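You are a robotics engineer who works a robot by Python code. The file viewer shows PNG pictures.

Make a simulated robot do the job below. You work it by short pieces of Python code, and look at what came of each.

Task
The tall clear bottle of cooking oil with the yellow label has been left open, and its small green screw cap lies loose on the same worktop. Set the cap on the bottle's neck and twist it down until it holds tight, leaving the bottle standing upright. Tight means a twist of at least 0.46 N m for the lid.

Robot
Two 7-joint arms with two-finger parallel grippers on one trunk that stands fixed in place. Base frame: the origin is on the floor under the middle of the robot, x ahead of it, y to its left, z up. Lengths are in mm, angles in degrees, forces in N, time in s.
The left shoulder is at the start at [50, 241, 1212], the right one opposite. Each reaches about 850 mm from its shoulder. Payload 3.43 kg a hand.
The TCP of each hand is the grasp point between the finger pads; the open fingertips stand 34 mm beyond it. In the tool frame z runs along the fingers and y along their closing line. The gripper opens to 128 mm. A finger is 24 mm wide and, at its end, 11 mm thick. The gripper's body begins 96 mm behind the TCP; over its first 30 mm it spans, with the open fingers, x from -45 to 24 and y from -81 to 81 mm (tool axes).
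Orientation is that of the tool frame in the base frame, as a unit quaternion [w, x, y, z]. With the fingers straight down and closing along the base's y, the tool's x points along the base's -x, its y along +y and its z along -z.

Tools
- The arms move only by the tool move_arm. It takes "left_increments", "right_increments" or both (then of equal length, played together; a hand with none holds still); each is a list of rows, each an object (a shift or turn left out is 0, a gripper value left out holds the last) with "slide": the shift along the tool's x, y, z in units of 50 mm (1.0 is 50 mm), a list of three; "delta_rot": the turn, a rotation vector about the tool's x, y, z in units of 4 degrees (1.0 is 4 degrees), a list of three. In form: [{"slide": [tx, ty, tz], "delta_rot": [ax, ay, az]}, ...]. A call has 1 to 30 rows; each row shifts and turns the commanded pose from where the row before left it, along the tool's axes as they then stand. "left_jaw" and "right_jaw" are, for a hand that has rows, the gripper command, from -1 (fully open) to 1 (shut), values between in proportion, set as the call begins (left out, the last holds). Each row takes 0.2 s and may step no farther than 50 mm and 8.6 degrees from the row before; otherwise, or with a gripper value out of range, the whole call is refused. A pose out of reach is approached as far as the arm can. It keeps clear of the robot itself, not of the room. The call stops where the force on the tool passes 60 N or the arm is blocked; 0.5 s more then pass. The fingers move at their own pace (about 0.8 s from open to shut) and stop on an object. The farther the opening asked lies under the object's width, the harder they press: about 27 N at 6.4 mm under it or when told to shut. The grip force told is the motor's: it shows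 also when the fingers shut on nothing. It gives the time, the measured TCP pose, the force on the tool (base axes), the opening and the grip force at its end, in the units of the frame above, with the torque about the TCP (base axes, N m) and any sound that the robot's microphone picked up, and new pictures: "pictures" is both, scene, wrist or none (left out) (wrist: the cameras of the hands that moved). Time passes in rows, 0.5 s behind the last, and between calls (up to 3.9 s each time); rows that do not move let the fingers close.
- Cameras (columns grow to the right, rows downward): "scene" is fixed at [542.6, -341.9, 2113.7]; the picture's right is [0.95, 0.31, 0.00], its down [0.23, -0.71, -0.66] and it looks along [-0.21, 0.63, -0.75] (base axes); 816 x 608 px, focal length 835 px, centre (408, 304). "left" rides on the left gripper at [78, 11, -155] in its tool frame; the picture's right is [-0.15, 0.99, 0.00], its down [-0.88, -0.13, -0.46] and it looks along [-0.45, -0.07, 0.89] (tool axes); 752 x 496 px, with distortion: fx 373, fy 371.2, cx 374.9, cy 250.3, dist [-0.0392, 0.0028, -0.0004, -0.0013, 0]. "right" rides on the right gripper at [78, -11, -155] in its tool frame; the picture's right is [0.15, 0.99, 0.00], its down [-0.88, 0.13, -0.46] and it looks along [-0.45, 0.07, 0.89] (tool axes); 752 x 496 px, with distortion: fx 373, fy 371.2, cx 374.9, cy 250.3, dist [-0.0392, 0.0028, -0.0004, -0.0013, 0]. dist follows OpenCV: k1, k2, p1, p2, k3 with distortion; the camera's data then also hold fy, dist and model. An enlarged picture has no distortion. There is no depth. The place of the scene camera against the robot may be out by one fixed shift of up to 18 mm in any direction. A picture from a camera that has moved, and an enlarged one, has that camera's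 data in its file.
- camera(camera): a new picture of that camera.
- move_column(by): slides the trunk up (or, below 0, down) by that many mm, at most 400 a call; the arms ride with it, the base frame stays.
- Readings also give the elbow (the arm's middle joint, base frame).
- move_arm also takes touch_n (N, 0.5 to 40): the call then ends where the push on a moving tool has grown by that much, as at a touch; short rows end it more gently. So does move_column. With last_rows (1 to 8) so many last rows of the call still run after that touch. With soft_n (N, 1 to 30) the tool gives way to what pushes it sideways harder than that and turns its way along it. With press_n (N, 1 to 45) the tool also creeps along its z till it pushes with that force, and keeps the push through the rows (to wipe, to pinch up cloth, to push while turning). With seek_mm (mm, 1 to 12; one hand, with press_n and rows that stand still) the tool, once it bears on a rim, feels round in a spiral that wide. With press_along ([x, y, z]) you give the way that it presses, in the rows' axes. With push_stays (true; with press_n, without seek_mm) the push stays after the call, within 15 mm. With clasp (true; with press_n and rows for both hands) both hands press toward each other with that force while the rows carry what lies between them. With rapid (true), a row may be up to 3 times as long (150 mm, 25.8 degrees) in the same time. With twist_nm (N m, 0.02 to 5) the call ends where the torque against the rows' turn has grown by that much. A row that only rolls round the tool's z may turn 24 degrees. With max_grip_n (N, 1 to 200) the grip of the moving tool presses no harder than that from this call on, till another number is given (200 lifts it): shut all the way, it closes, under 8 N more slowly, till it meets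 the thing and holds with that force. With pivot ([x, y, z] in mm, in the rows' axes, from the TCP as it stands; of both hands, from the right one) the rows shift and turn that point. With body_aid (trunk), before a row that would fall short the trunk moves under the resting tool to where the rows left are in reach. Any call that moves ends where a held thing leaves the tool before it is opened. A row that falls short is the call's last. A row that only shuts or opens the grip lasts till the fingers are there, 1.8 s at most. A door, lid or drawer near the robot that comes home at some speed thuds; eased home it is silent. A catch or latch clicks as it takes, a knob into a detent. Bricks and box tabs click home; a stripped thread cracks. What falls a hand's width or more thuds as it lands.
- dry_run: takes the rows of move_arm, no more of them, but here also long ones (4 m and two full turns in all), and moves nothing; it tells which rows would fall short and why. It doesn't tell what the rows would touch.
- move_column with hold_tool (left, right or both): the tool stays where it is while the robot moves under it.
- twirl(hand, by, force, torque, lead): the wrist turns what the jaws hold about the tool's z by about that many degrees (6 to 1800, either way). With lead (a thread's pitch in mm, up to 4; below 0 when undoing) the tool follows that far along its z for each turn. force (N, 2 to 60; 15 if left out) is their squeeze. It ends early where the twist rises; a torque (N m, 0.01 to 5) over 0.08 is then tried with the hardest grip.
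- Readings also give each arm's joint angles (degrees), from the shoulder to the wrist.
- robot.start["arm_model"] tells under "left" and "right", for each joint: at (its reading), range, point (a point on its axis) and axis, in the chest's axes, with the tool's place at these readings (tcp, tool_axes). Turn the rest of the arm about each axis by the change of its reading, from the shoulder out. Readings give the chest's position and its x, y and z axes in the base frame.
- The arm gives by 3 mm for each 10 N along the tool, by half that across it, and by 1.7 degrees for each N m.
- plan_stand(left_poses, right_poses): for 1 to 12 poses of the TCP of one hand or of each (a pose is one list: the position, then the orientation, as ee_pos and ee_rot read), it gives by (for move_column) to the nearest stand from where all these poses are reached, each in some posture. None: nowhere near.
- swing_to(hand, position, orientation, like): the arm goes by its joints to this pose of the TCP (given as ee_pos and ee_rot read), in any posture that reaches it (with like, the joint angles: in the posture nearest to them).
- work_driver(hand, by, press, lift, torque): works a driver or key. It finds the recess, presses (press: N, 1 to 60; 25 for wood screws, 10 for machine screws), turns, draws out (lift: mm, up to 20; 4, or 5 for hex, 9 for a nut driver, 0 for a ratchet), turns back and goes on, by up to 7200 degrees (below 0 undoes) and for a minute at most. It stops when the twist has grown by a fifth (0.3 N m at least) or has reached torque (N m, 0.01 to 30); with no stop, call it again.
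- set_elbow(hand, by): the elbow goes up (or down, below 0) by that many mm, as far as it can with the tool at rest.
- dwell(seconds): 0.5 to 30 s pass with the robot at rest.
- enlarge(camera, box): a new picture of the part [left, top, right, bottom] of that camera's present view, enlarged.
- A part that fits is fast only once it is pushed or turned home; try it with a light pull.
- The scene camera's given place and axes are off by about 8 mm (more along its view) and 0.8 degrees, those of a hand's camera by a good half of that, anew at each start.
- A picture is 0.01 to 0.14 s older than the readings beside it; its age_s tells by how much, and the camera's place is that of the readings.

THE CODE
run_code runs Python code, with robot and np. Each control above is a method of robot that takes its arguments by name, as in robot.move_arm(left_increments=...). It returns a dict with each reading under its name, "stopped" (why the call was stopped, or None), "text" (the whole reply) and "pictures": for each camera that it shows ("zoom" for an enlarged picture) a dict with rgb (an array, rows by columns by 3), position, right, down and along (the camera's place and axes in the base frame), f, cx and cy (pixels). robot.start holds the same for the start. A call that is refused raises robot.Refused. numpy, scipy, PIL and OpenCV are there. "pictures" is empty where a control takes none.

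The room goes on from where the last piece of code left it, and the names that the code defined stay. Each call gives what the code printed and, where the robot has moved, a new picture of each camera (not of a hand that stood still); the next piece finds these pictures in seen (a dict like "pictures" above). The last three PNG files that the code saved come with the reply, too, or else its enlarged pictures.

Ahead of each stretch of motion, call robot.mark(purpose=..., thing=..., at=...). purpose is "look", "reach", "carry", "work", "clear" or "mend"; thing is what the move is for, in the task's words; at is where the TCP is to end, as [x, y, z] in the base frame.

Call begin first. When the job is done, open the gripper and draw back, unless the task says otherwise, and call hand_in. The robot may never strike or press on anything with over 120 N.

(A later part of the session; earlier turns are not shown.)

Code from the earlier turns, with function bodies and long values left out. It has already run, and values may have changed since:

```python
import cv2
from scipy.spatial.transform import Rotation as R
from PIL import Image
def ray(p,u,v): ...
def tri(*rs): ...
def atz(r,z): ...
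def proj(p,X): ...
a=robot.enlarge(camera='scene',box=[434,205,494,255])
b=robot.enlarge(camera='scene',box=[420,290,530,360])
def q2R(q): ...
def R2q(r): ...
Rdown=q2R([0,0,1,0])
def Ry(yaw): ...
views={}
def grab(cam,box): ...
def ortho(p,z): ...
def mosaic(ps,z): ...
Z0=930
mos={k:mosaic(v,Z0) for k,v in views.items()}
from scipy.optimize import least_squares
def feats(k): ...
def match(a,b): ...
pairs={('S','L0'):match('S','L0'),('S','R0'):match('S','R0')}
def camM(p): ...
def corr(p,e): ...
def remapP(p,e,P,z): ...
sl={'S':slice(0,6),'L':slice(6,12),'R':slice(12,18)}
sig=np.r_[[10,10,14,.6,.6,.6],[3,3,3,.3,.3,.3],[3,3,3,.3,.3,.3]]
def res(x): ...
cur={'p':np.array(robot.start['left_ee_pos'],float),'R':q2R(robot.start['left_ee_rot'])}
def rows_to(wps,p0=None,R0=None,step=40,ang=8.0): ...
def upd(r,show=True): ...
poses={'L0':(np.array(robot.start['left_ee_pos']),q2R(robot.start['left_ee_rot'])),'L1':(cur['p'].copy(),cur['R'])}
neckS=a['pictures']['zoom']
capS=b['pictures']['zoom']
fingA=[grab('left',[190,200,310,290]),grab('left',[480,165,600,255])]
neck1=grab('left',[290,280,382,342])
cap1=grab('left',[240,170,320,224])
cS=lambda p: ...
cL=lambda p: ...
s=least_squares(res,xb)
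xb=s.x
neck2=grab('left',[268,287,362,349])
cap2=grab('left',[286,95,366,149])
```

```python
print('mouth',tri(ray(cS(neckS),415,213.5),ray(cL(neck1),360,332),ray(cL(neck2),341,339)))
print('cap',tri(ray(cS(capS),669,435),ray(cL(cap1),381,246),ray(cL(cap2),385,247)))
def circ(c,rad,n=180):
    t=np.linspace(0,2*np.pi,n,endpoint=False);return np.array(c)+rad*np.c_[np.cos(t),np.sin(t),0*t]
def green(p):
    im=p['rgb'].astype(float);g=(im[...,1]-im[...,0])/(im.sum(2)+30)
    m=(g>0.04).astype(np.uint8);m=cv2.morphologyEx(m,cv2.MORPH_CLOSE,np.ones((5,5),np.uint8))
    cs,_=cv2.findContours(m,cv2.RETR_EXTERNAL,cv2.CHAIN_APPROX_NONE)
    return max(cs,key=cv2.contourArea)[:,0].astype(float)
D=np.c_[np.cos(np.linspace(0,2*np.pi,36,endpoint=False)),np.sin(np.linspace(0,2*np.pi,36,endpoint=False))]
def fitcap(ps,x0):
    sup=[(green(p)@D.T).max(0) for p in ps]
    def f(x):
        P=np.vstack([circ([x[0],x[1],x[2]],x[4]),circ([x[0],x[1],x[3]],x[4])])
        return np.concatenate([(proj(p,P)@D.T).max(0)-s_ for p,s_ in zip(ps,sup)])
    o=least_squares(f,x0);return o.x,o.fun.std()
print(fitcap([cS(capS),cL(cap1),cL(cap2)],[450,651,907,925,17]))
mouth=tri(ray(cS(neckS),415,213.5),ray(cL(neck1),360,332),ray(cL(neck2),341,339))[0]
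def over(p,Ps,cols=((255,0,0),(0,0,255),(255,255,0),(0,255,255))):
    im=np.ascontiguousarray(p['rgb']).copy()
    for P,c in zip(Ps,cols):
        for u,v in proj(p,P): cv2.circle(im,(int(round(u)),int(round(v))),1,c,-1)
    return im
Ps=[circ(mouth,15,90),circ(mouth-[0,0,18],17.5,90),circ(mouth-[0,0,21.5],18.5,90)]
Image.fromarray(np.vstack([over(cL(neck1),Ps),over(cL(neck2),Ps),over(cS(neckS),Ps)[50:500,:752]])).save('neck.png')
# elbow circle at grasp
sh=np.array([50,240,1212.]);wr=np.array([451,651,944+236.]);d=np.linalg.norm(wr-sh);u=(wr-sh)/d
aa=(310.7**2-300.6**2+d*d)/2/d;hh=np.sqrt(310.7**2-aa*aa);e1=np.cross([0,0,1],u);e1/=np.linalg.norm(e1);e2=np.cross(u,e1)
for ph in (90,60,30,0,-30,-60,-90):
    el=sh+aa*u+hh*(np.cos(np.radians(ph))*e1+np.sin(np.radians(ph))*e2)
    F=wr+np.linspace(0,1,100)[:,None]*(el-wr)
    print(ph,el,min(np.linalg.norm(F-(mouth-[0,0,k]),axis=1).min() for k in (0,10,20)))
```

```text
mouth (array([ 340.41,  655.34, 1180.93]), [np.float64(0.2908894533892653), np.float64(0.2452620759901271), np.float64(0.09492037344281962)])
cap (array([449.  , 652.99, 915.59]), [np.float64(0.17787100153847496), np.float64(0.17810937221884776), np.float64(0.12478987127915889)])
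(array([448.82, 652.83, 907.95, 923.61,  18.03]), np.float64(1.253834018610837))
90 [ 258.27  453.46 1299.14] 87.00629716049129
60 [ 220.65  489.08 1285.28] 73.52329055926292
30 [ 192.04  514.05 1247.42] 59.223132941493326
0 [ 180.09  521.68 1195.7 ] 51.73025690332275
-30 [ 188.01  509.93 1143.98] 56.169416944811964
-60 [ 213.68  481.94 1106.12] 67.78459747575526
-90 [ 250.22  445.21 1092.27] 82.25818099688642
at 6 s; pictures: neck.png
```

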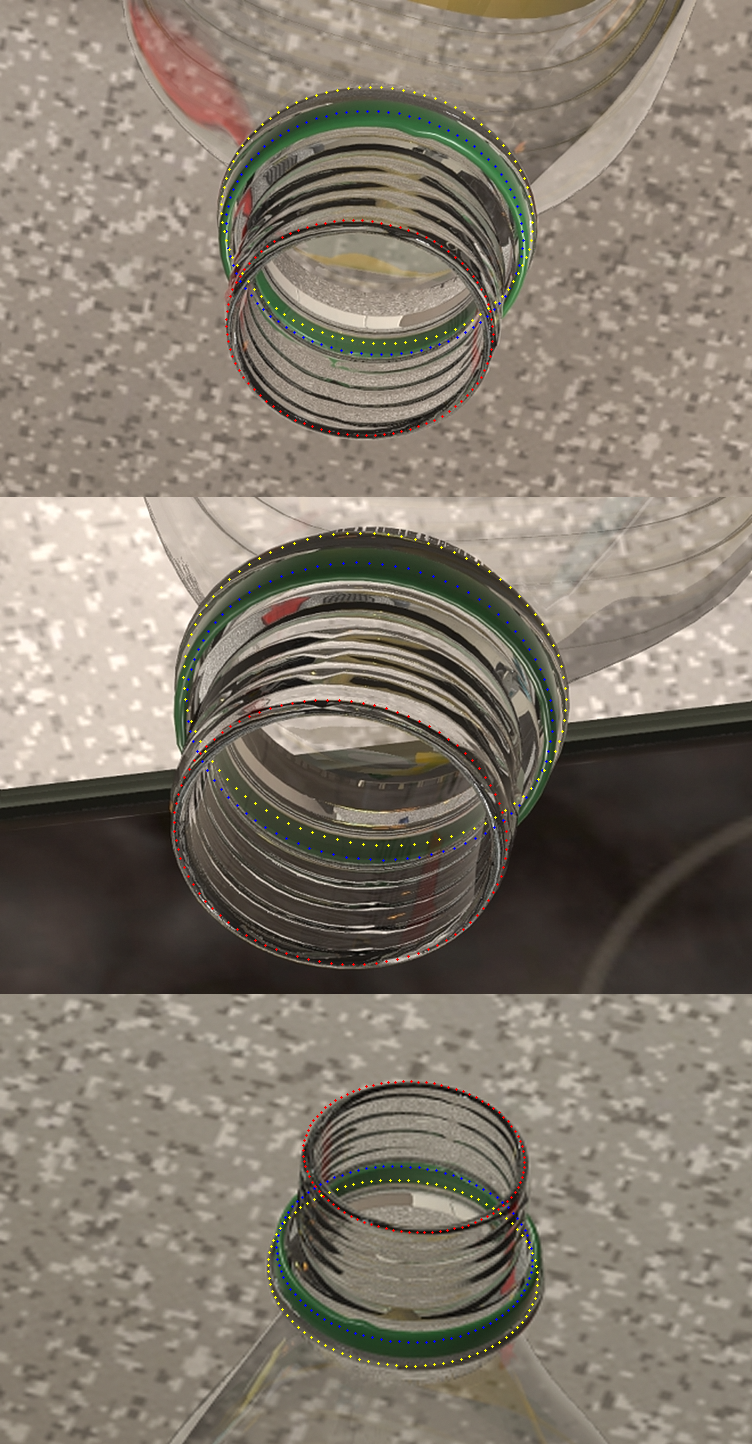

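```python
robot.mark(purpose='reach',thing='small green screw cap',at=[449,653,944])
r=upd(robot.move_arm(left_increments=rows_to([([446,636,1140],Ry(180)),([449,653,1040],Ry(180))]),left_jaw=0.1,pictures='wrist'))
poses['L3']=(cur['p'].copy(),cur['R'])
```

```text
time_s: 7.2
left_ee_pos: [449.0, 654.1, 1039.4]
left_ee_rot: [-0.004, 1.0, 0.0, -0.002]
left_contact_force: [0.2, 0.3, 0.6]
left_ft_torque: [0.01, 0.0, 0.02]
left_finger_gap: 57.8
left_grip_force: 0.0
left_joint angles: [-47.8, 128.1, 3.4, 46.1, -36.4, 77.0, -32.0]
left_elbow: [204.7, 485.7, 1327.5]
left joints allow a turn about the tool's z of: [140.0, -220.0]
trunk travel left (down, up): [-383.0, 18.0]
chest position: [-0.2, -1.1, 1211.7]
yaw,tilt [-180.     -0.23   -0.46]
at 7 s; pictures: scene, left
```

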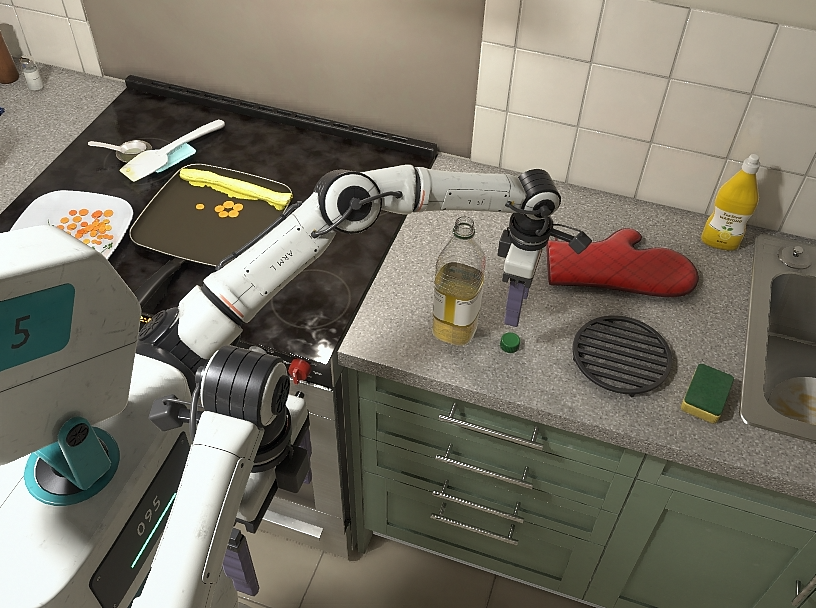

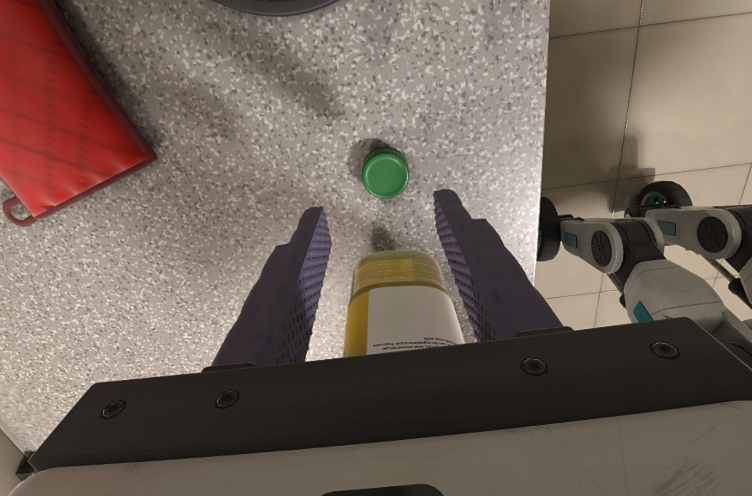

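```python
views['L3']=[grab('left',b) for b in ([0,60,450,357],[150,0,545,260])]
mos['L3']=mosaic(views['L3'],Z0);feats('L3')
for k in ('S','L1','L2'): pairs[(k,'L3')]=match(k,'L3')
s=least_squares(res,xb);xb=s.x
print(xb,np.sqrt(np.diag(np.linalg.inv(s.jac.T@s.jac))),np.std(s.fun[18:])*.5)
cap3=grab('left',[335,140,435,206])
print(fitcap([cS(capS),cL(cap1),cL(cap2),cL(cap3)],[450,651,907,925,17]))
print('mouth',tri(ray(cS(neckS),415,213.5),ray(cL(neck1),360,332),ray(cL(neck2),341,339)))
rr=robot.enlarge(camera='left',box=[285,140,485,272]);f3=rr['pictures']['zoom'];print(rr['text'])
def tool2base(P): return cur['p']+cur['R'].apply(P)
def tips(g):
    t=np.linspace(-12,12,9)
    return np.vstack([np.c_[t,0*t+sg*g/2,0*t+34] for sg in (1,-1)])
Image.fromarray(over(cL(f3),[tool2base(tips(57.8))])).resize((1504,994)).save('tips.png')
```

```text
S L3 2405 2389 [31.66 24.1 ]
L1 L3 2903 2888 [12.45  2.64]
L2 L3 4047 4011 [ 2.69 -2.64]
[ 25.21  27.19  25.03   0.17   0.17  -1.41  -6.37 -15.19  34.53   0.02
   0.42  -0.25   5.15 -16.45  32.66   0.23  -0.56  -0.31 871.17] [0.54 1.34 1.44 0.01 0.02 0.01 0.06 0.88 1.7  0.01 0.01 0.01 0.49 0.94
 1.73 0.03 0.03 0.03 1.9 ] 0.6595060088841602
(array([449.07, 652.16, 871.91, 887.87,  17.93]), np.float64(3.0954939481994255))
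mouth (array([ 341.25,  656.3 , 1142.7 ]), [np.float64(0.15913813383258618), np.float64(0.4836812156391199), np.float64(0.5866354812159624)])
3.72 times; it has an f, cx and cy of its own
at 7 s; pictures: tips.png
```

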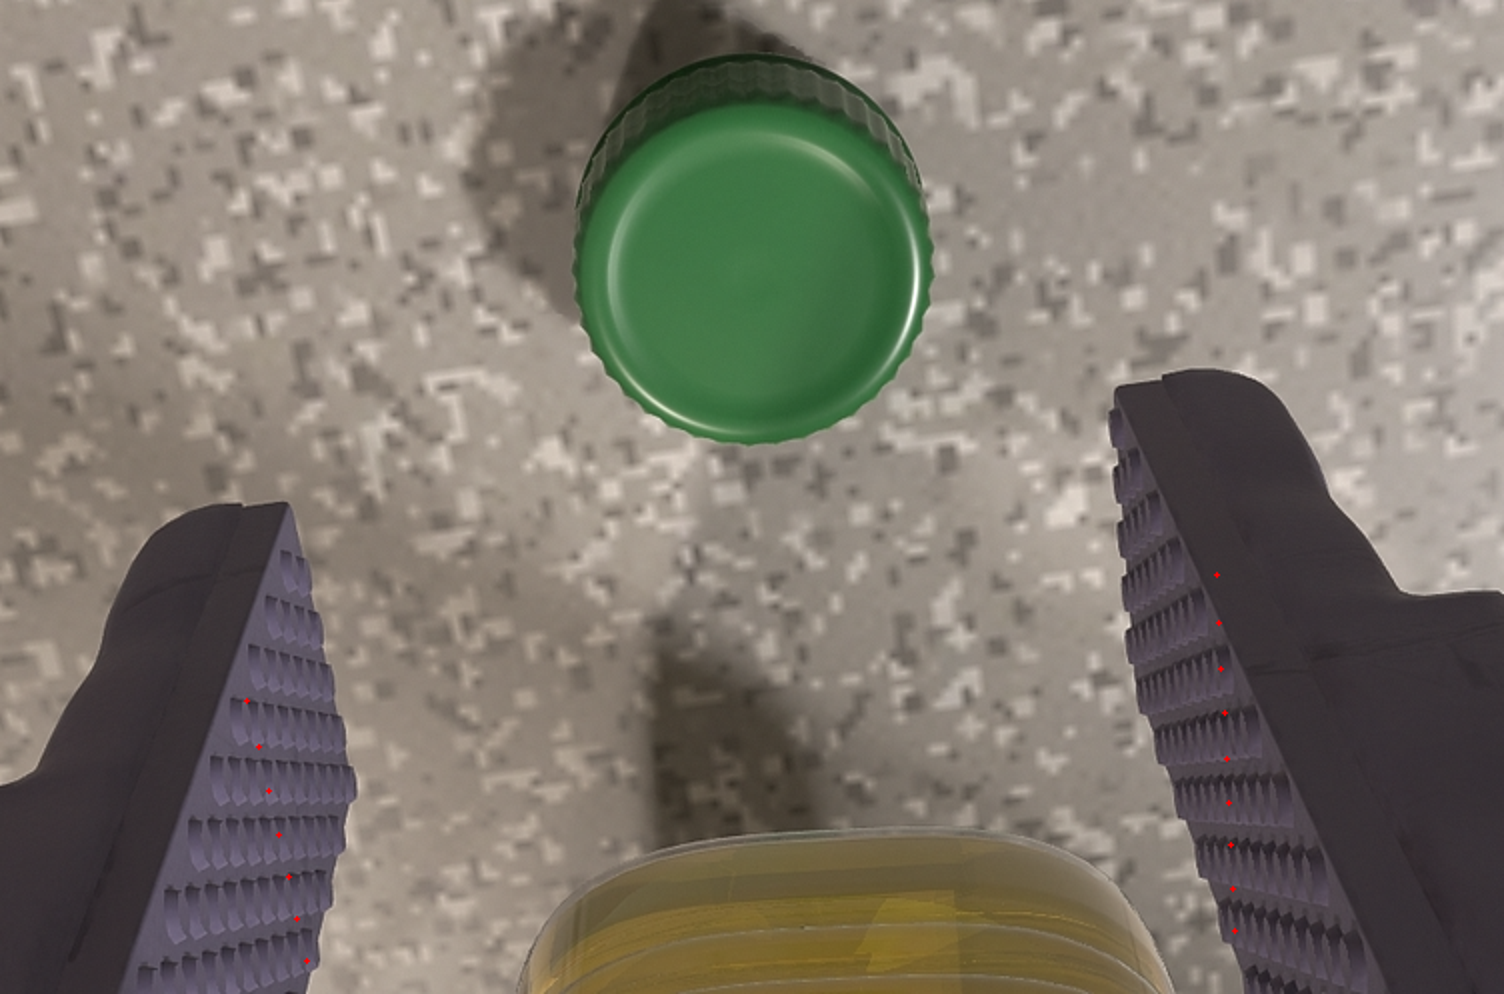

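```python
for k in ('L0','L1','L2','L3'):
    p=views[k][0];pp,RR=poses[k]
    print(k,RR.inv().apply(p['position']-pp),RR.inv().apply(p['along'])*100)
pp,RR=poses['L0'];p=views['L0'][0]
camT={'position':RR.inv().apply(p['position']-pp),**{k:RR.inv().apply(p[k]) for k in ('right','down','along')}}
def inTool(p):
    q=dict(p);q.update(camT);return q
Lk=['L0','L1','L2','L3']
def ev(x,k):
    e=x[sl[k[0]]].copy()
    if k in Lk: i=Lk.index(k);e=e+x[19+6*i:25+6*i]
    return e
def res2(x):
    r=[x[:18]/sig,x[19:]/np.tile([.5,.5,.5,.15,.15,.15],len(Lk))]
    for (a,b),m in pairs.items():
        A=remapP(views[a][0],ev(x,a),m[0],x[18]);B=remapP(views[b][0],ev(x,b),m[1],x[18])
        r.append(((A-B)[:,:2]/1.0).ravel())
    return np.concatenate(r)
s=least_squares(res2,np.r_[np.zeros(18),908,np.zeros(6*len(Lk))]);xb=s.x
print(xb[:19],'\n',xb[19:].reshape(-1,6),'\n',np.sqrt(np.diag(np.linalg.inv(s.jac.T@s.jac)))[:19],np.std(s.fun[42:]))
cV=lambda p,k:corr(p,ev(xb,k))
print(fitcap([cS(capS),cV(cap1,'L1'),cV(cap2,'L2'),cV(cap3,'L3')],[450,651,907,925,17]))
print('mouth',tri(ray(cS(neckS),415,213.5),ray(cV(neck1,'L1'),360,332),ray(cV(neck2,'L2'),341,339)))
Image.fromarray(np.vstack([over(cL(inTool(f3)),[tips(57.8)]),over(cL(inTool(fingA[0])),[tips(127.8)]),over(cL(inTool(fingA[1])),[tips(127.8)])])).save('tips.png')
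```

```text
L0 [  78.6   13.7 -155.1] [-45.07  -6.58  89.02]
L1 [  75.78   11.48 -154.17] [-45.07  -6.76  89.01]
L2 [  77.33    9.35 -154.75] [-44.76  -6.77  89.16]
L3 [  77.48   11.86 -155.21] [-44.91  -6.62  89.11]
[ 17.78   3.91  -5.73   0.19   0.46  -1.24  -3.89   0.85   0.24   0.05
   0.14  -0.02   3.19  -2.3   -0.82   0.2   -0.59  -0.   908.49] 
 [[ 0.09 -0.13  0.11 -0.01 -0.05  0.05]
 [-0.33 -0.05 -0.28  0.   -0.01 -0.03]
 [ 0.78  0.08 -0.1  -0.02  0.12 -0.05]
 [-0.65  0.12  0.27  0.04 -0.02  0.02]] 
 [2.26 1.76 2.67 0.04 0.1  0.1  0.59 1.11 1.93 0.08 0.1  0.13 1.24 1.48
 1.99 0.06 0.08 0.12 2.36] 0.09404136609262506
(array([450.11, 650.62, 908.35, 924.03,  18.03]), np.float64(1.0244805510497774))
mouth (array([ 341.78,  654.2 , 1180.65]), [np.float64(0.131785938635833), np.float64(0.05846969876134199), np.float64(0.07781765256022793)])
at 7 s; pictures: tips.png
```

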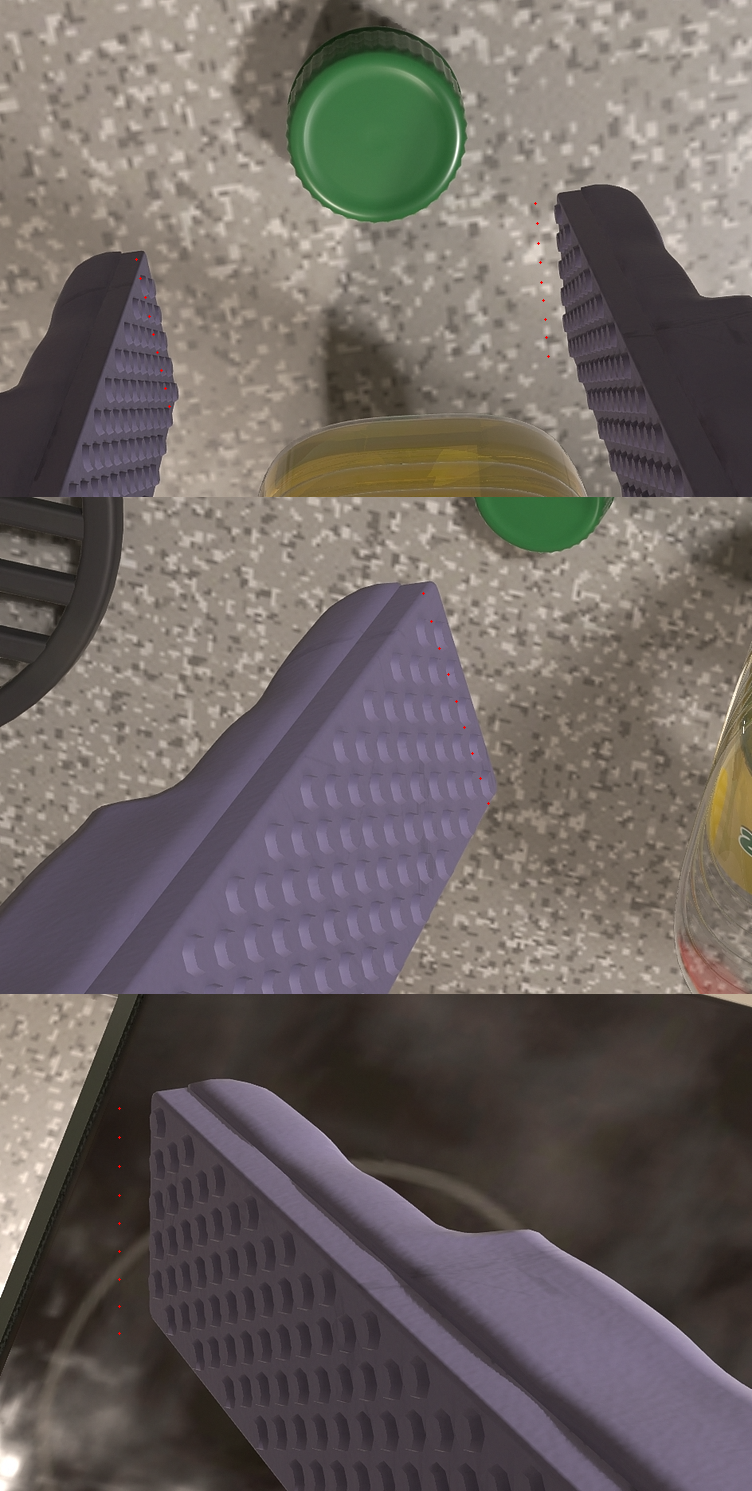

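```python
print(r['pictures']['left']['position'],r['pictures']['left']['along']*100,seen.get('left',{}).get('position'),f3['position'],f3['along']*100)
rt=np.array([-0.145,0.9894,0]);al=np.array([-0.4505,-0.066,0.8903]);al/=np.linalg.norm(al);rt-=al*(rt@al);rt/=np.linalg.norm(rt)
camT={'position':np.array([77.8,11.4,-155.]),'right':rt,'down':np.cross(al,rt),'along':al}
def toolFromCam(p):
    RR=R.from_matrix(camM(p)@camM(camT).T);return p['position']-RR.apply(camT['position']),RR
for k in Lk:
    pp,RR=toolFromCam(views[k][0]);print(k,pp,poses[k][0],(RR*Rdown.inv()).as_euler('ZYX',degrees=True),(poses[k][1]*Rdown.inv()).as_euler('ZYX',degrees=True))
tipobs=[(f3,[12,-28.9,34],[144,251]),(f3,[12,28.9,34],[557.5,193]),(fingA[0],[12,-63.9,34],[434,84]),(fingA[0],[-12,-63.9,34],[497,298]),(fingA[1],[12,63.9,34],[152,97]),(fingA[1],[-12,63.9,34],[150,320])]
for p,P,uv in tipobs: print(P,atz(ray(cL(inTool(p)),*uv),34))
print(robot.camera(camera='left')['text'])
```

```text
[ 527.1  641.  1194.2] [-45.27   7.33 -88.87] [ 527.1  641.  1194.2] [ 527.1  641.  1194.2] [-45.27   7.33 -88.87]
L0 [ 165.14  257.74 1357.82] [ 165.9  255.4 1357.7] [-0.   -0.01  0.01] [0. 0. 0.]
L1 [ 333.32  517.97 1294.19] [ 333.9  516.  1295. ] [111.94   0.3   -0.  ] [112.02   0.32   0.06]
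L2 [ 428.14  592.55 1237.92] [ 428.1  590.2 1238.4] [179.84   0.3   -0.09] [179.89   0.11  -0.  ]
L3 [ 448.92  653.68 1039.49] [ 449.   654.1 1039.4] [179.98  -0.14  -0.46] [-180.     -0.23   -0.46]
[12, -28.9, 34] [ 12.29 -29.83  34.  ]
[12, 28.9, 34] [12.37 29.83 34.  ]
[12, -63.9, 34] [ 12.37 -64.72  34.  ]
[-12, -63.9, 34] [-11.89 -64.96  34.  ]
[12, 63.9, 34] [12.5  64.64 34.  ]
[-12, 63.9, 34] [-10.99  64.64  34.  ]
taken
at 7 s; pictures: none, as the robot has not moved
```

```python
def eeErr(k):
    p=views[k][0];pp,RR=poses[k];M=camM(p)
    pos=pp+RR.apply(camT['position']);M2=RR.as_matrix()@camM(camT)
    return np.r_[M.T@(pos-p['position']),np.degrees(R.from_matrix(M.T@M2).as_rotvec())]
def mkres(w,sp=.7,sa=.1):
    E=np.concatenate([eeErr(k) for k in Lk])*w
    def f(x):
        r=[x[:18]/sig,(x[19:]-E)/np.tile([sp]*3+[sa]*3,len(Lk))]
        for p,P,uv in tipobs:
            r.append((atz(ray(corr(inTool(p),x[6:12]),*uv),34)[:2]-[P[0],P[1]+np.sign(P[1])*.8])/0.5)
        for (a,b),m in pairs.items():
            A=remapP(views[a][0],ev(x,a),m[0],x[18]);B=remapP(views[b][0],ev(x,b),m[1],x[18])
            r.append(((A-B)[:,:2]/0.3).ravel())
        return np.concatenate(r)
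    return f,E
for w in (0,1,0.5):
    f,E=mkres(w);s=least_squares(f,xb);xb=s.x
    print('w',w,s.cost,xb[6:12],xb[18]);print((xb[19:]-E).reshape(-1,6))
    c=fitcap([cS(capS),cV(cap1,'L1'),cV(cap2,'L2'),cV(cap3,'L3')],[450,651,907,925,17]);print(c)
    print('mouth',tri(ray(cS(neckS),415,213.5),ray(cV(neck1,'L1'),360,332),ray(cV(neck2,'L2'),341,339))[0])
    print('tool now',toolFromCam(corr(views['L3'][0],xb[-6:]))[0])
```

```text
w 0 145.37292531350425 [-3.77  1.16  0.38  0.04  0.14 -0.02] 909.0044494478344
[[ 0.26 -0.39  0.13  0.01 -0.05  0.04]
 [-0.62 -0.29 -0.37 -0.    0.02 -0.03]
 [ 1.18  0.06  0.01 -0.02  0.06 -0.08]
 [-0.87  0.28  0.03  0.04 -0.    0.02]]
(array([449.75, 650.64, 908.88, 924.55,  18.01]), np.float64(1.033375216629119))
mouth [ 341.72  653.86 1181.2 ]
tool now [ 448.9   654.57 1039.53]
w 1 144.59374909632828 [-3.67  1.31  0.31  0.09  0.13 -0.09] 908.8968517143272
[[ 0.31 -0.42 -0.37 -0.05  0.03  0.03]
 [-0.58 -0.25  0.29 -0.07 -0.   -0.01]
 [ 0.12  0.04  0.11  0.1  -0.01 -0.11]
 [ 0.42  0.07 -0.33  0.08  0.04  0.01]]
(array([450.  , 649.53, 908.77, 924.46,  18.02]), np.float64(1.0344390504288983))
mouth [ 341.88  652.54 1181.34]
tool now [ 449.21  653.53 1039.61]
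w 0.5 143.4442571143669 [-3.72  1.23  0.34  0.06  0.14 -0.05] 908.9508725363829
[[ 0.28 -0.41 -0.12 -0.02 -0.01  0.03]
 [-0.6  -0.27 -0.04 -0.04  0.01 -0.02]
 [ 0.65  0.05  0.06  0.04  0.02 -0.09]
 [-0.23  0.17 -0.15  0.06  0.02  0.02]]
(array([449.88, 650.09, 908.83, 924.5 ,  18.02]), np.float64(1.0338799317420697))
mouth [ 341.8   653.2  1181.27]
tool now [ 449.06  654.05 1039.57]
at 7 s; pictures: none, as the robot has not moved
```

```python
mouth=np.array([341.8,653.2,1181.3])
robot.mark(purpose='reach',thing='small green screw cap',at=[449.9,650.1,945.5])
r=upd(robot.move_arm(left_increments=rows_to([([449.9,650.1,965],Ry(180),26),([449.9,650.1,945.5],Ry(180),7)]),pictures='wrist'))
print(toolFromCam(r['pictures']['left'])[0])
cap4=grab('left',[300,165,470,277])
def capInTool(p,x0=(0,0,36.5),h=15.7,rad=18.02):
    q=cL(inTool(p));sup=(green(p)@D.T).max(0)
    def f(x):
        P=np.vstack([circ(x,rad),circ([x[0],x[1],x[2]-h],rad)]);return (proj(q,P)@D.T).max(0)-sup
    o=least_squares(f,x0,loss='cauchy');return o.x,o.fun.std()
print(capInTool(cap4))
```

```text
time_s: 8.6
left_ee_pos: [449.1, 650.3, 947.1]
left_ee_rot: [0.0, 1.0, 0.0, 0.0]
left_contact_force: [0.3, -1.1, -1.0]
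left_ft_torque: [0.03, 0.01, -0.02]
left_finger_gap: 57.8
left_grip_force: 0.1
left_joint angles: [-59.3, 125.8, 6.9, 48.4, -34.2, 66.3, -32.0]
left_elbow: [215.5, 492.5, 1287.5]
left joints allow a turn about the tool's z of: [140.0, -220.0]
trunk travel left (down, up): [-383.0, 18.0]
chest position: [-0.1, -0.8, 1211.7]
yaw,tilt [-180.    0.    0.]
[449.65 651.64 946.83]
(array([ 0.05,  0.04, 37.65]), np.float64(1.0017491041753102))
at 9 s; pictures: scene, left, 055_zoom.png
```

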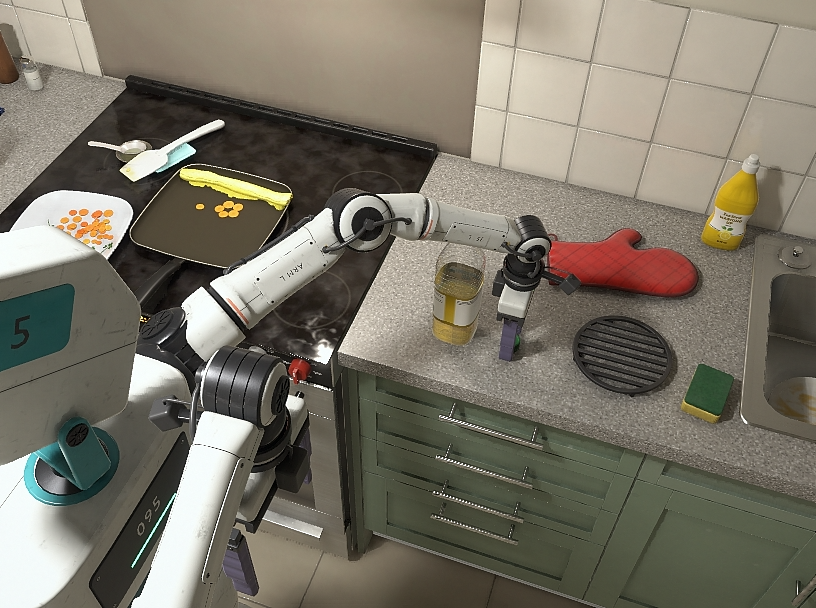

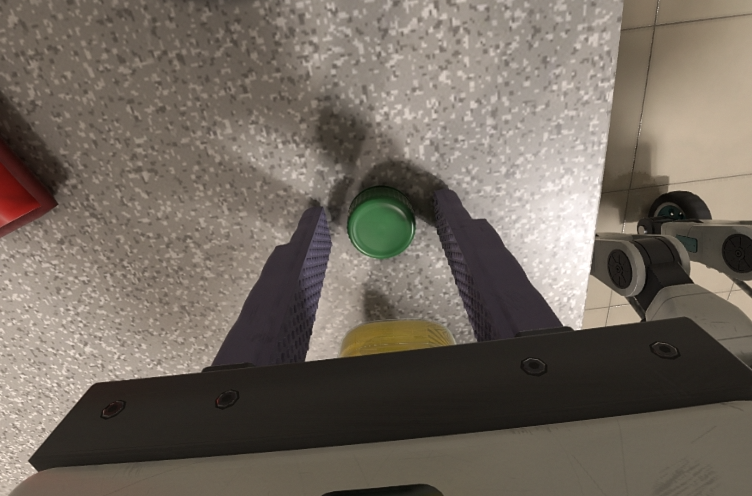

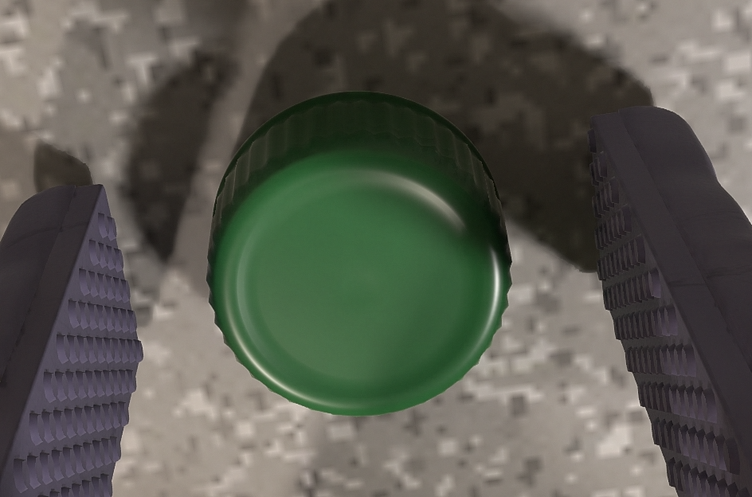

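```python
r=upd(robot.move_arm(left_increments=[{'slide':[0,0,1.2/50]}]+[{'slide':[0,0,0]}]*3,left_jaw=1.0))
cap5=grab('left',[300,165,470,277]);print(capInTool(cap5))
# dry run of the carry
for yaw in (270,300):
    wps=[([450,650,1060],Ry(180)),([440,630,1170],Ry(180)),([395,640,1240],Ry(180+(yaw-180)*.5)),([341.8,653.2,1240],Ry(yaw)),([341.8,653.2,1205],Ry(yaw))]
    print(yaw,robot.dry_run(left_increments=rows_to(wps,step=60,ang=15))['text'])
```

```text
time_s: 9.7
left_ee_pos: [449.8, 650.4, 945.0]
left_ee_rot: [0.0, 1.0, 0.0, 0.0]
left_contact_force: [-0.1, -0.1, 0.4]
left_mean force: [-0.29, 0.14, -0.1]
left_ft_torque: [0.0, 0.03, -0.01]
left_finger_gap: 35.5
left_grip_force: 27.0
left_joint angles: [-59.6, 125.8, 7.0, 48.4, -34.1, 66.1, -32.1]
left_elbow: [214.8, 492.6, 1287.8]
left joints allow a turn about the tool's z of: [140.0, -220.0]
trunk travel left (down, up): [-383.0, 18.0]
chest position: [-0.1, -0.9, 1211.7]
yaw,tilt [-180.    0.    0.]
(array([-0.02,  0.1 , 35.97]), np.float64(2.2757668782061375))
270 every row is in reach
300 every row is in reach
at 10 s; pictures: scene, left, 058_zoom.png
```

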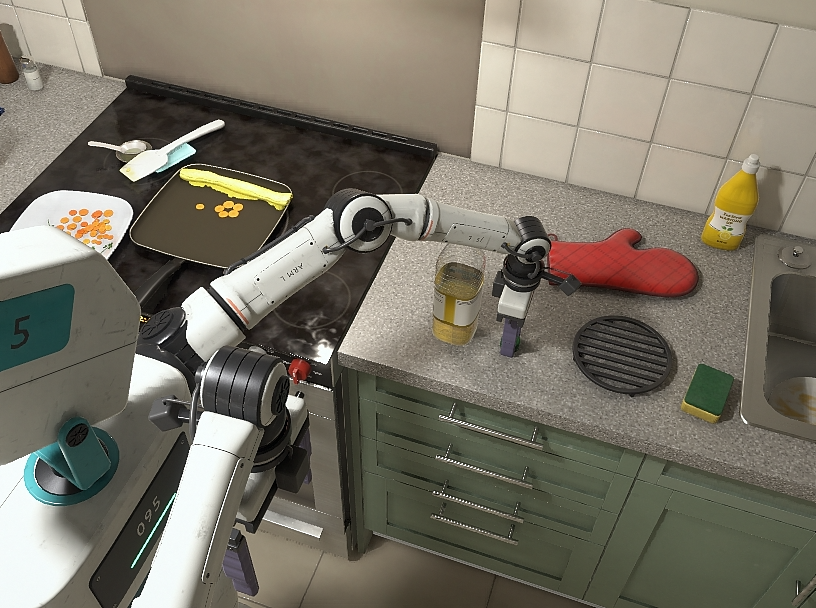

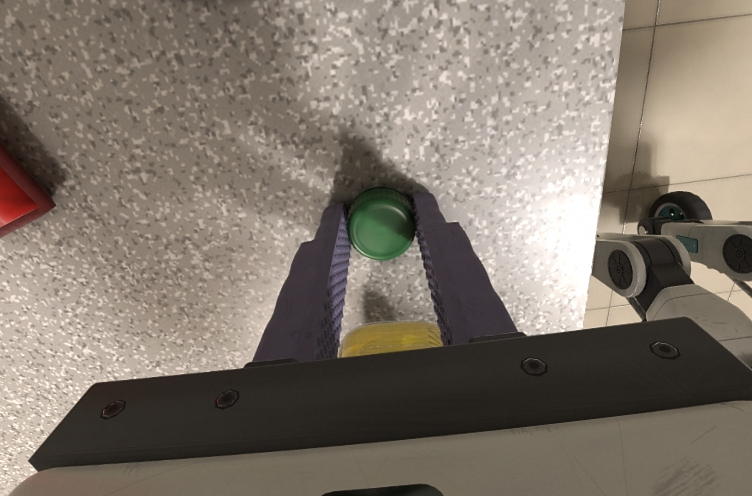

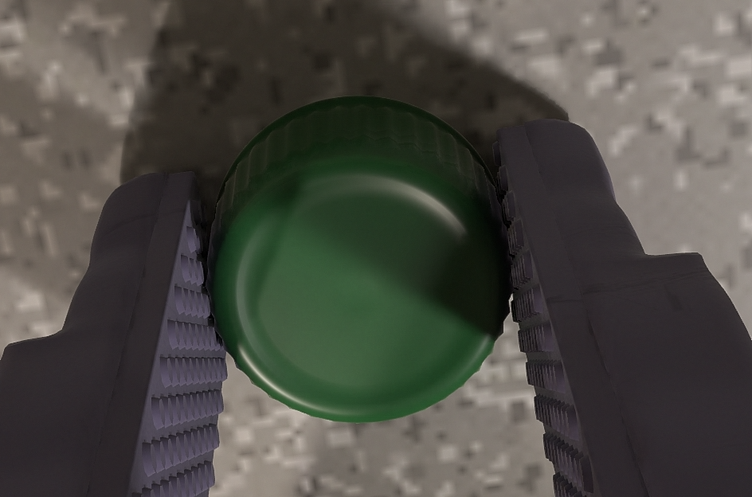

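```python
robot.mark(purpose='carry',thing='small green screw cap',at=[341.8,653.2,1212])
wps=[([450,648,1120],Ry(180),36),([440,644,1195],Ry(205)),([415,644,1243],Ry(238)),([378,648,1262],Ry(288)),([341.8,653.0,1254],Ry(338))]
rows=rows_to(wps,ang=8.4);print(len(rows))
d=robot.dry_run(left_increments=rows)['text'];print(d)
if 'every row' in d:
    r=upd(robot.move_arm(left_increments=rows,pictures='wrist'))
    print(toolFromCam(r['pictures']['left'])[0])
    hov=grab('left',[285,140,485,272]);hovS=grab('scene',[420,175,510,255])
```

```text
24
every row is in reach
time_s: 15.0
left_ee_pos: [341.3, 653.2, 1255.8]
left_ee_rot: [0.002, 0.192, 0.981, 0.0]
left_contact_force: [-0.3, 0.0, -0.3]
left_ft_torque: [0.01, -0.01, 0.02]
left_finger_gap: 35.5
left_grip_force: 26.9
left_joint angles: [-15.8, 139.5, -23.2, 46.0, -27.9, 98.6, 115.5]
left_elbow: [129.2, 448.7, 1428.6]
left joints allow a turn about the tool's z of: [300.0, -60.0]
trunk travel left (down, up): [-383.0, 18.0]
chest position: [-0.1, -0.8, 1211.8]
yaw,tilt [-22.15  -0.23   0.04]
[ 340.64  654.72 1254.6 ]
at 15 s; pictures: scene, left, 064_zoom.png, 065_zoom.png
```

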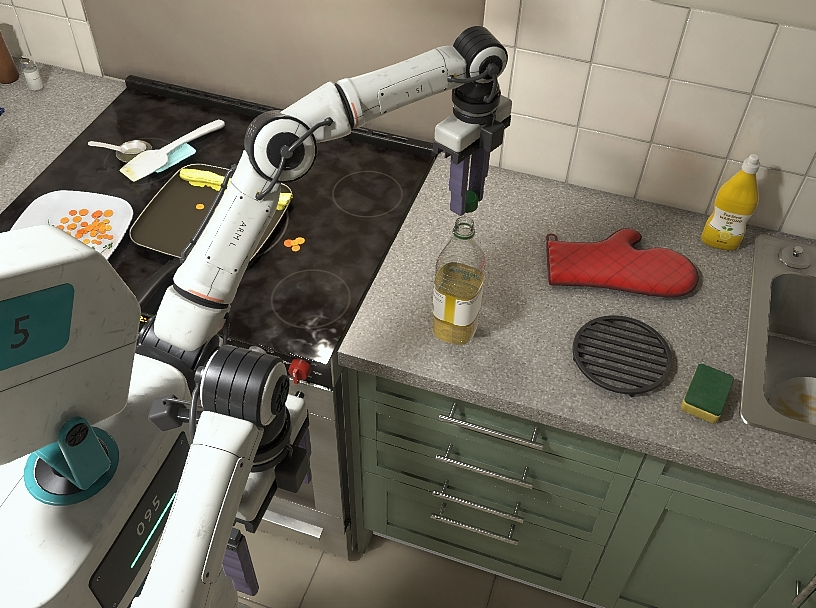

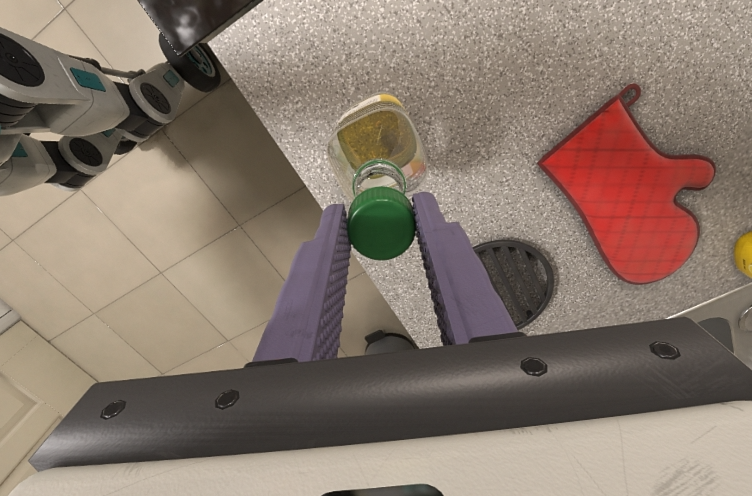

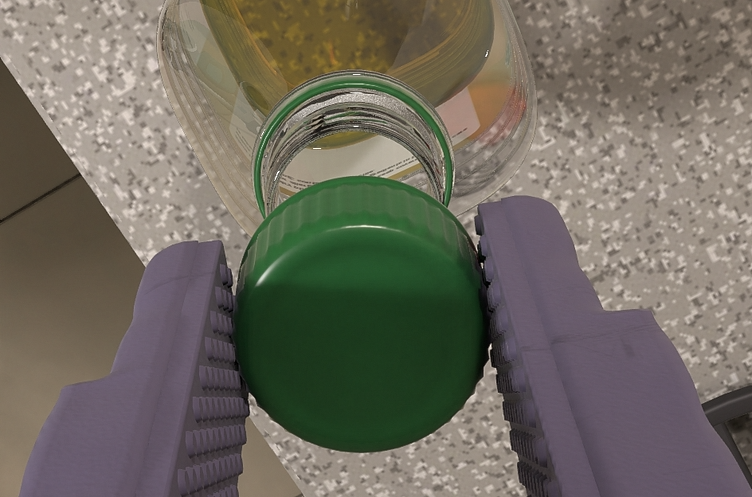

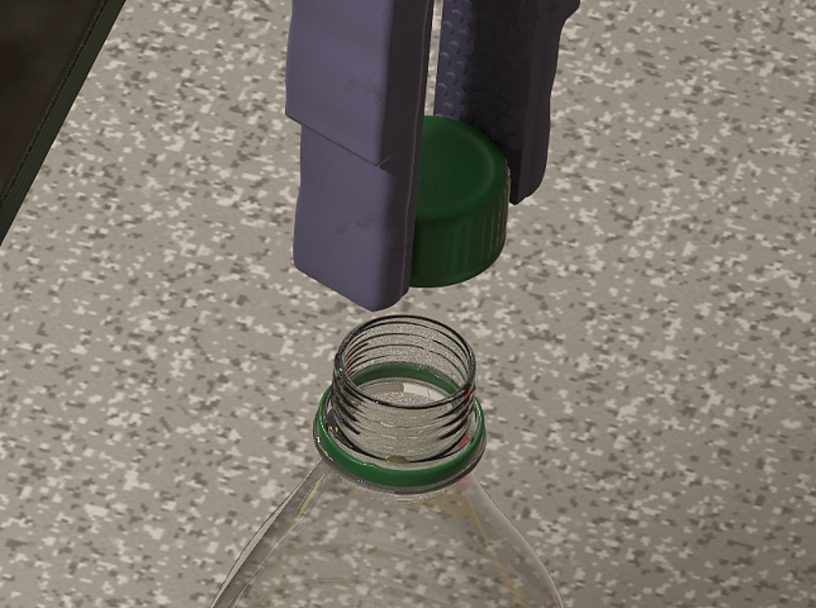

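```python
hv=grab('left',[322,150,442,229])
q=cL(inTool(hv))
zt=cur['p'][2]-0.6-mouth[2]
Ps=[circ([0,0,zt],15,90),circ([0,0,zt+18],17.5,90),circ([0,0,zt+21.5],18.5,90),circ([0,0.1,36],18,90)]
capb=np.array([mouth[0],mouth[1],cur['p'][2]-.6-36])
Ps2=[circ(mouth,15,90),circ(mouth-[0,0,18],17.5,90),circ(capb+[0,0,15.7],18,90),circ(capb,18,90)]
Image.fromarray(np.vstack([over(q,Ps),over(cS(hovS),Ps2)[50:550,:752]])).resize((1128,1495),Image.LANCZOS).save('al.png')
```

```text
at 15 s; pictures: al.png
```

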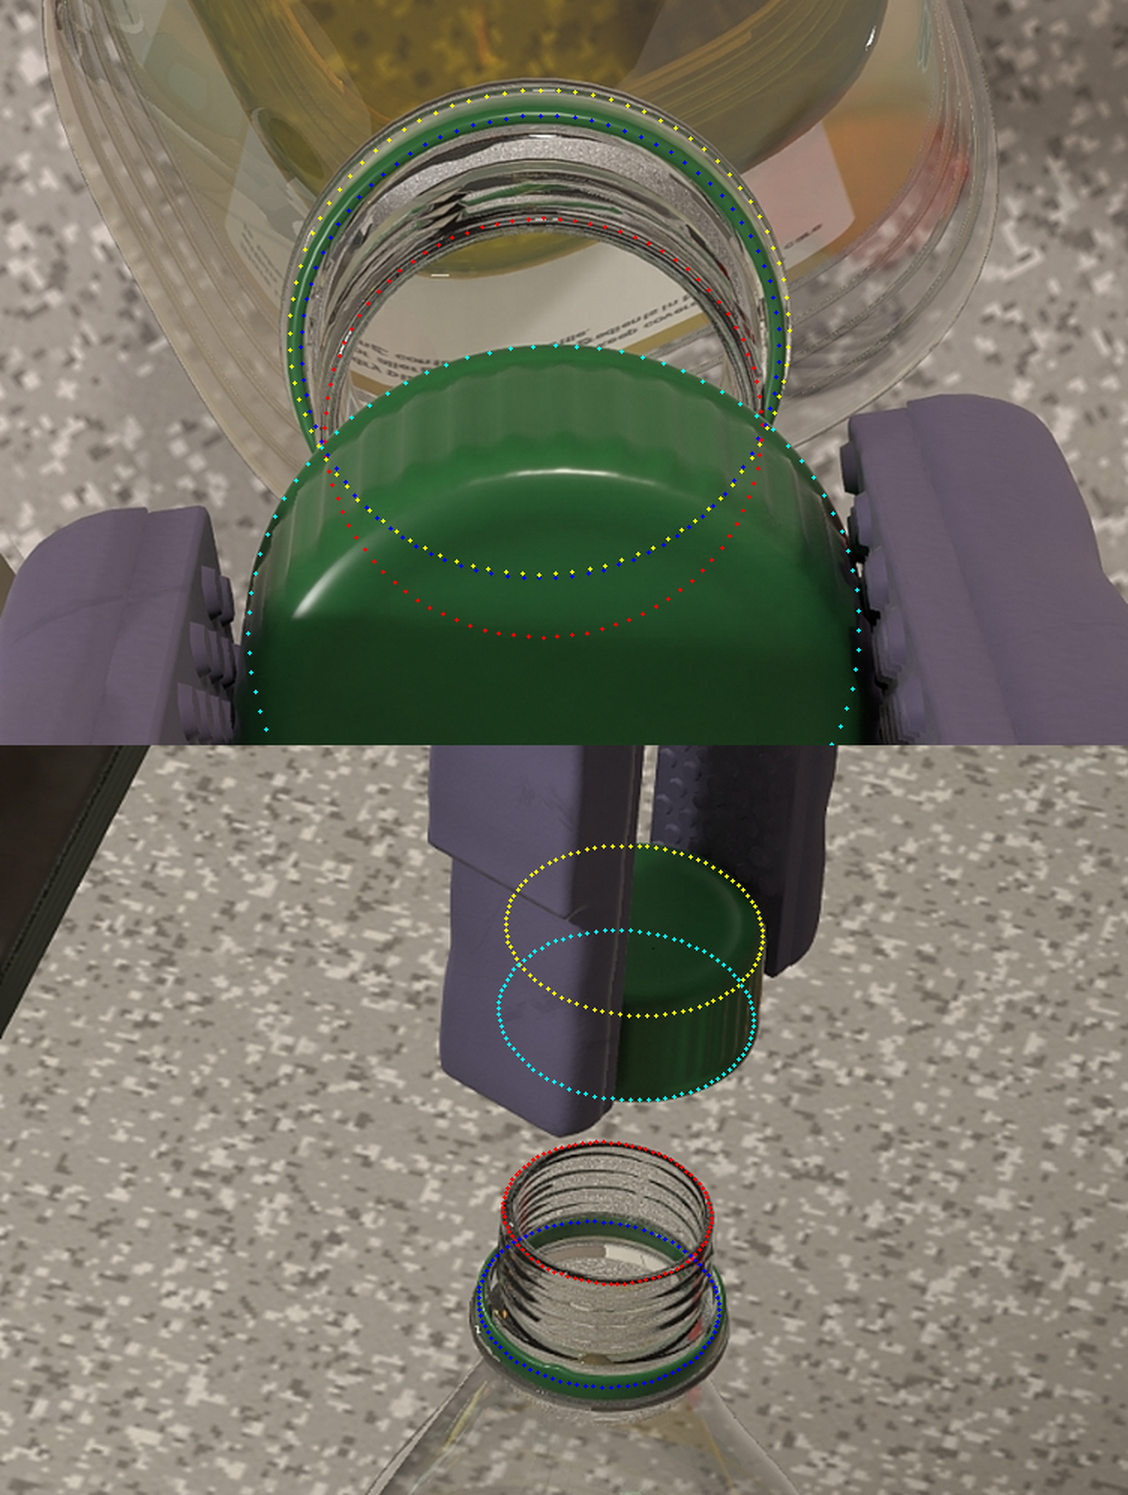

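```python
botS0=grab('scene',[410,255,510,355])
rows=[{'slide':[0.1/50,-0.075/50,8.5/50]}]*4+[{'slide':[0,0,1.2/50]}]*16
r=upd(robot.move_arm(left_increments=rows,touch_n=3.5,pictures='wrist'))
print(toolFromCam(r['pictures']['left'])[0])
c6=grab('left',[300,165,470,277]);s6=grab('scene',[420,175,510,255])
```

```text
time_s: 19.5
left_ee_pos: [340.7, 653.1, 1207.5]
left_ee_rot: [0.001, 0.189, 0.982, -0.001]
left_contact_force: [1.1, -0.1, -0.5]
left_ft_torque: [0.0, 0.01, 0.0]
left_finger_gap: 35.5
left_grip_force: 27.3
left_joint angles: [-11.2, 136.2, -22.9, 57.0, -33.1, 90.8, 120.4]
left_elbow: [110.3, 462.9, 1422.4]
left joints allow a turn about the tool's z of: [300.0, -60.0]
trunk travel left (down, up): [-383.0, 18.0]
chest position: [-0.1, -0.9, 1211.1]
stopped in row 17 (left hand): the force on the tool changed by as much as was asked; the commanded pose now lies on the row's line, as far along as the tool got
yaw,tilt [-21.79  -0.13  -0.09]
[ 341.24  653.5  1206.87]
at 19 s; pictures: scene, left, 068_zoom.png, 070_zoom.png, 071_zoom.png
```

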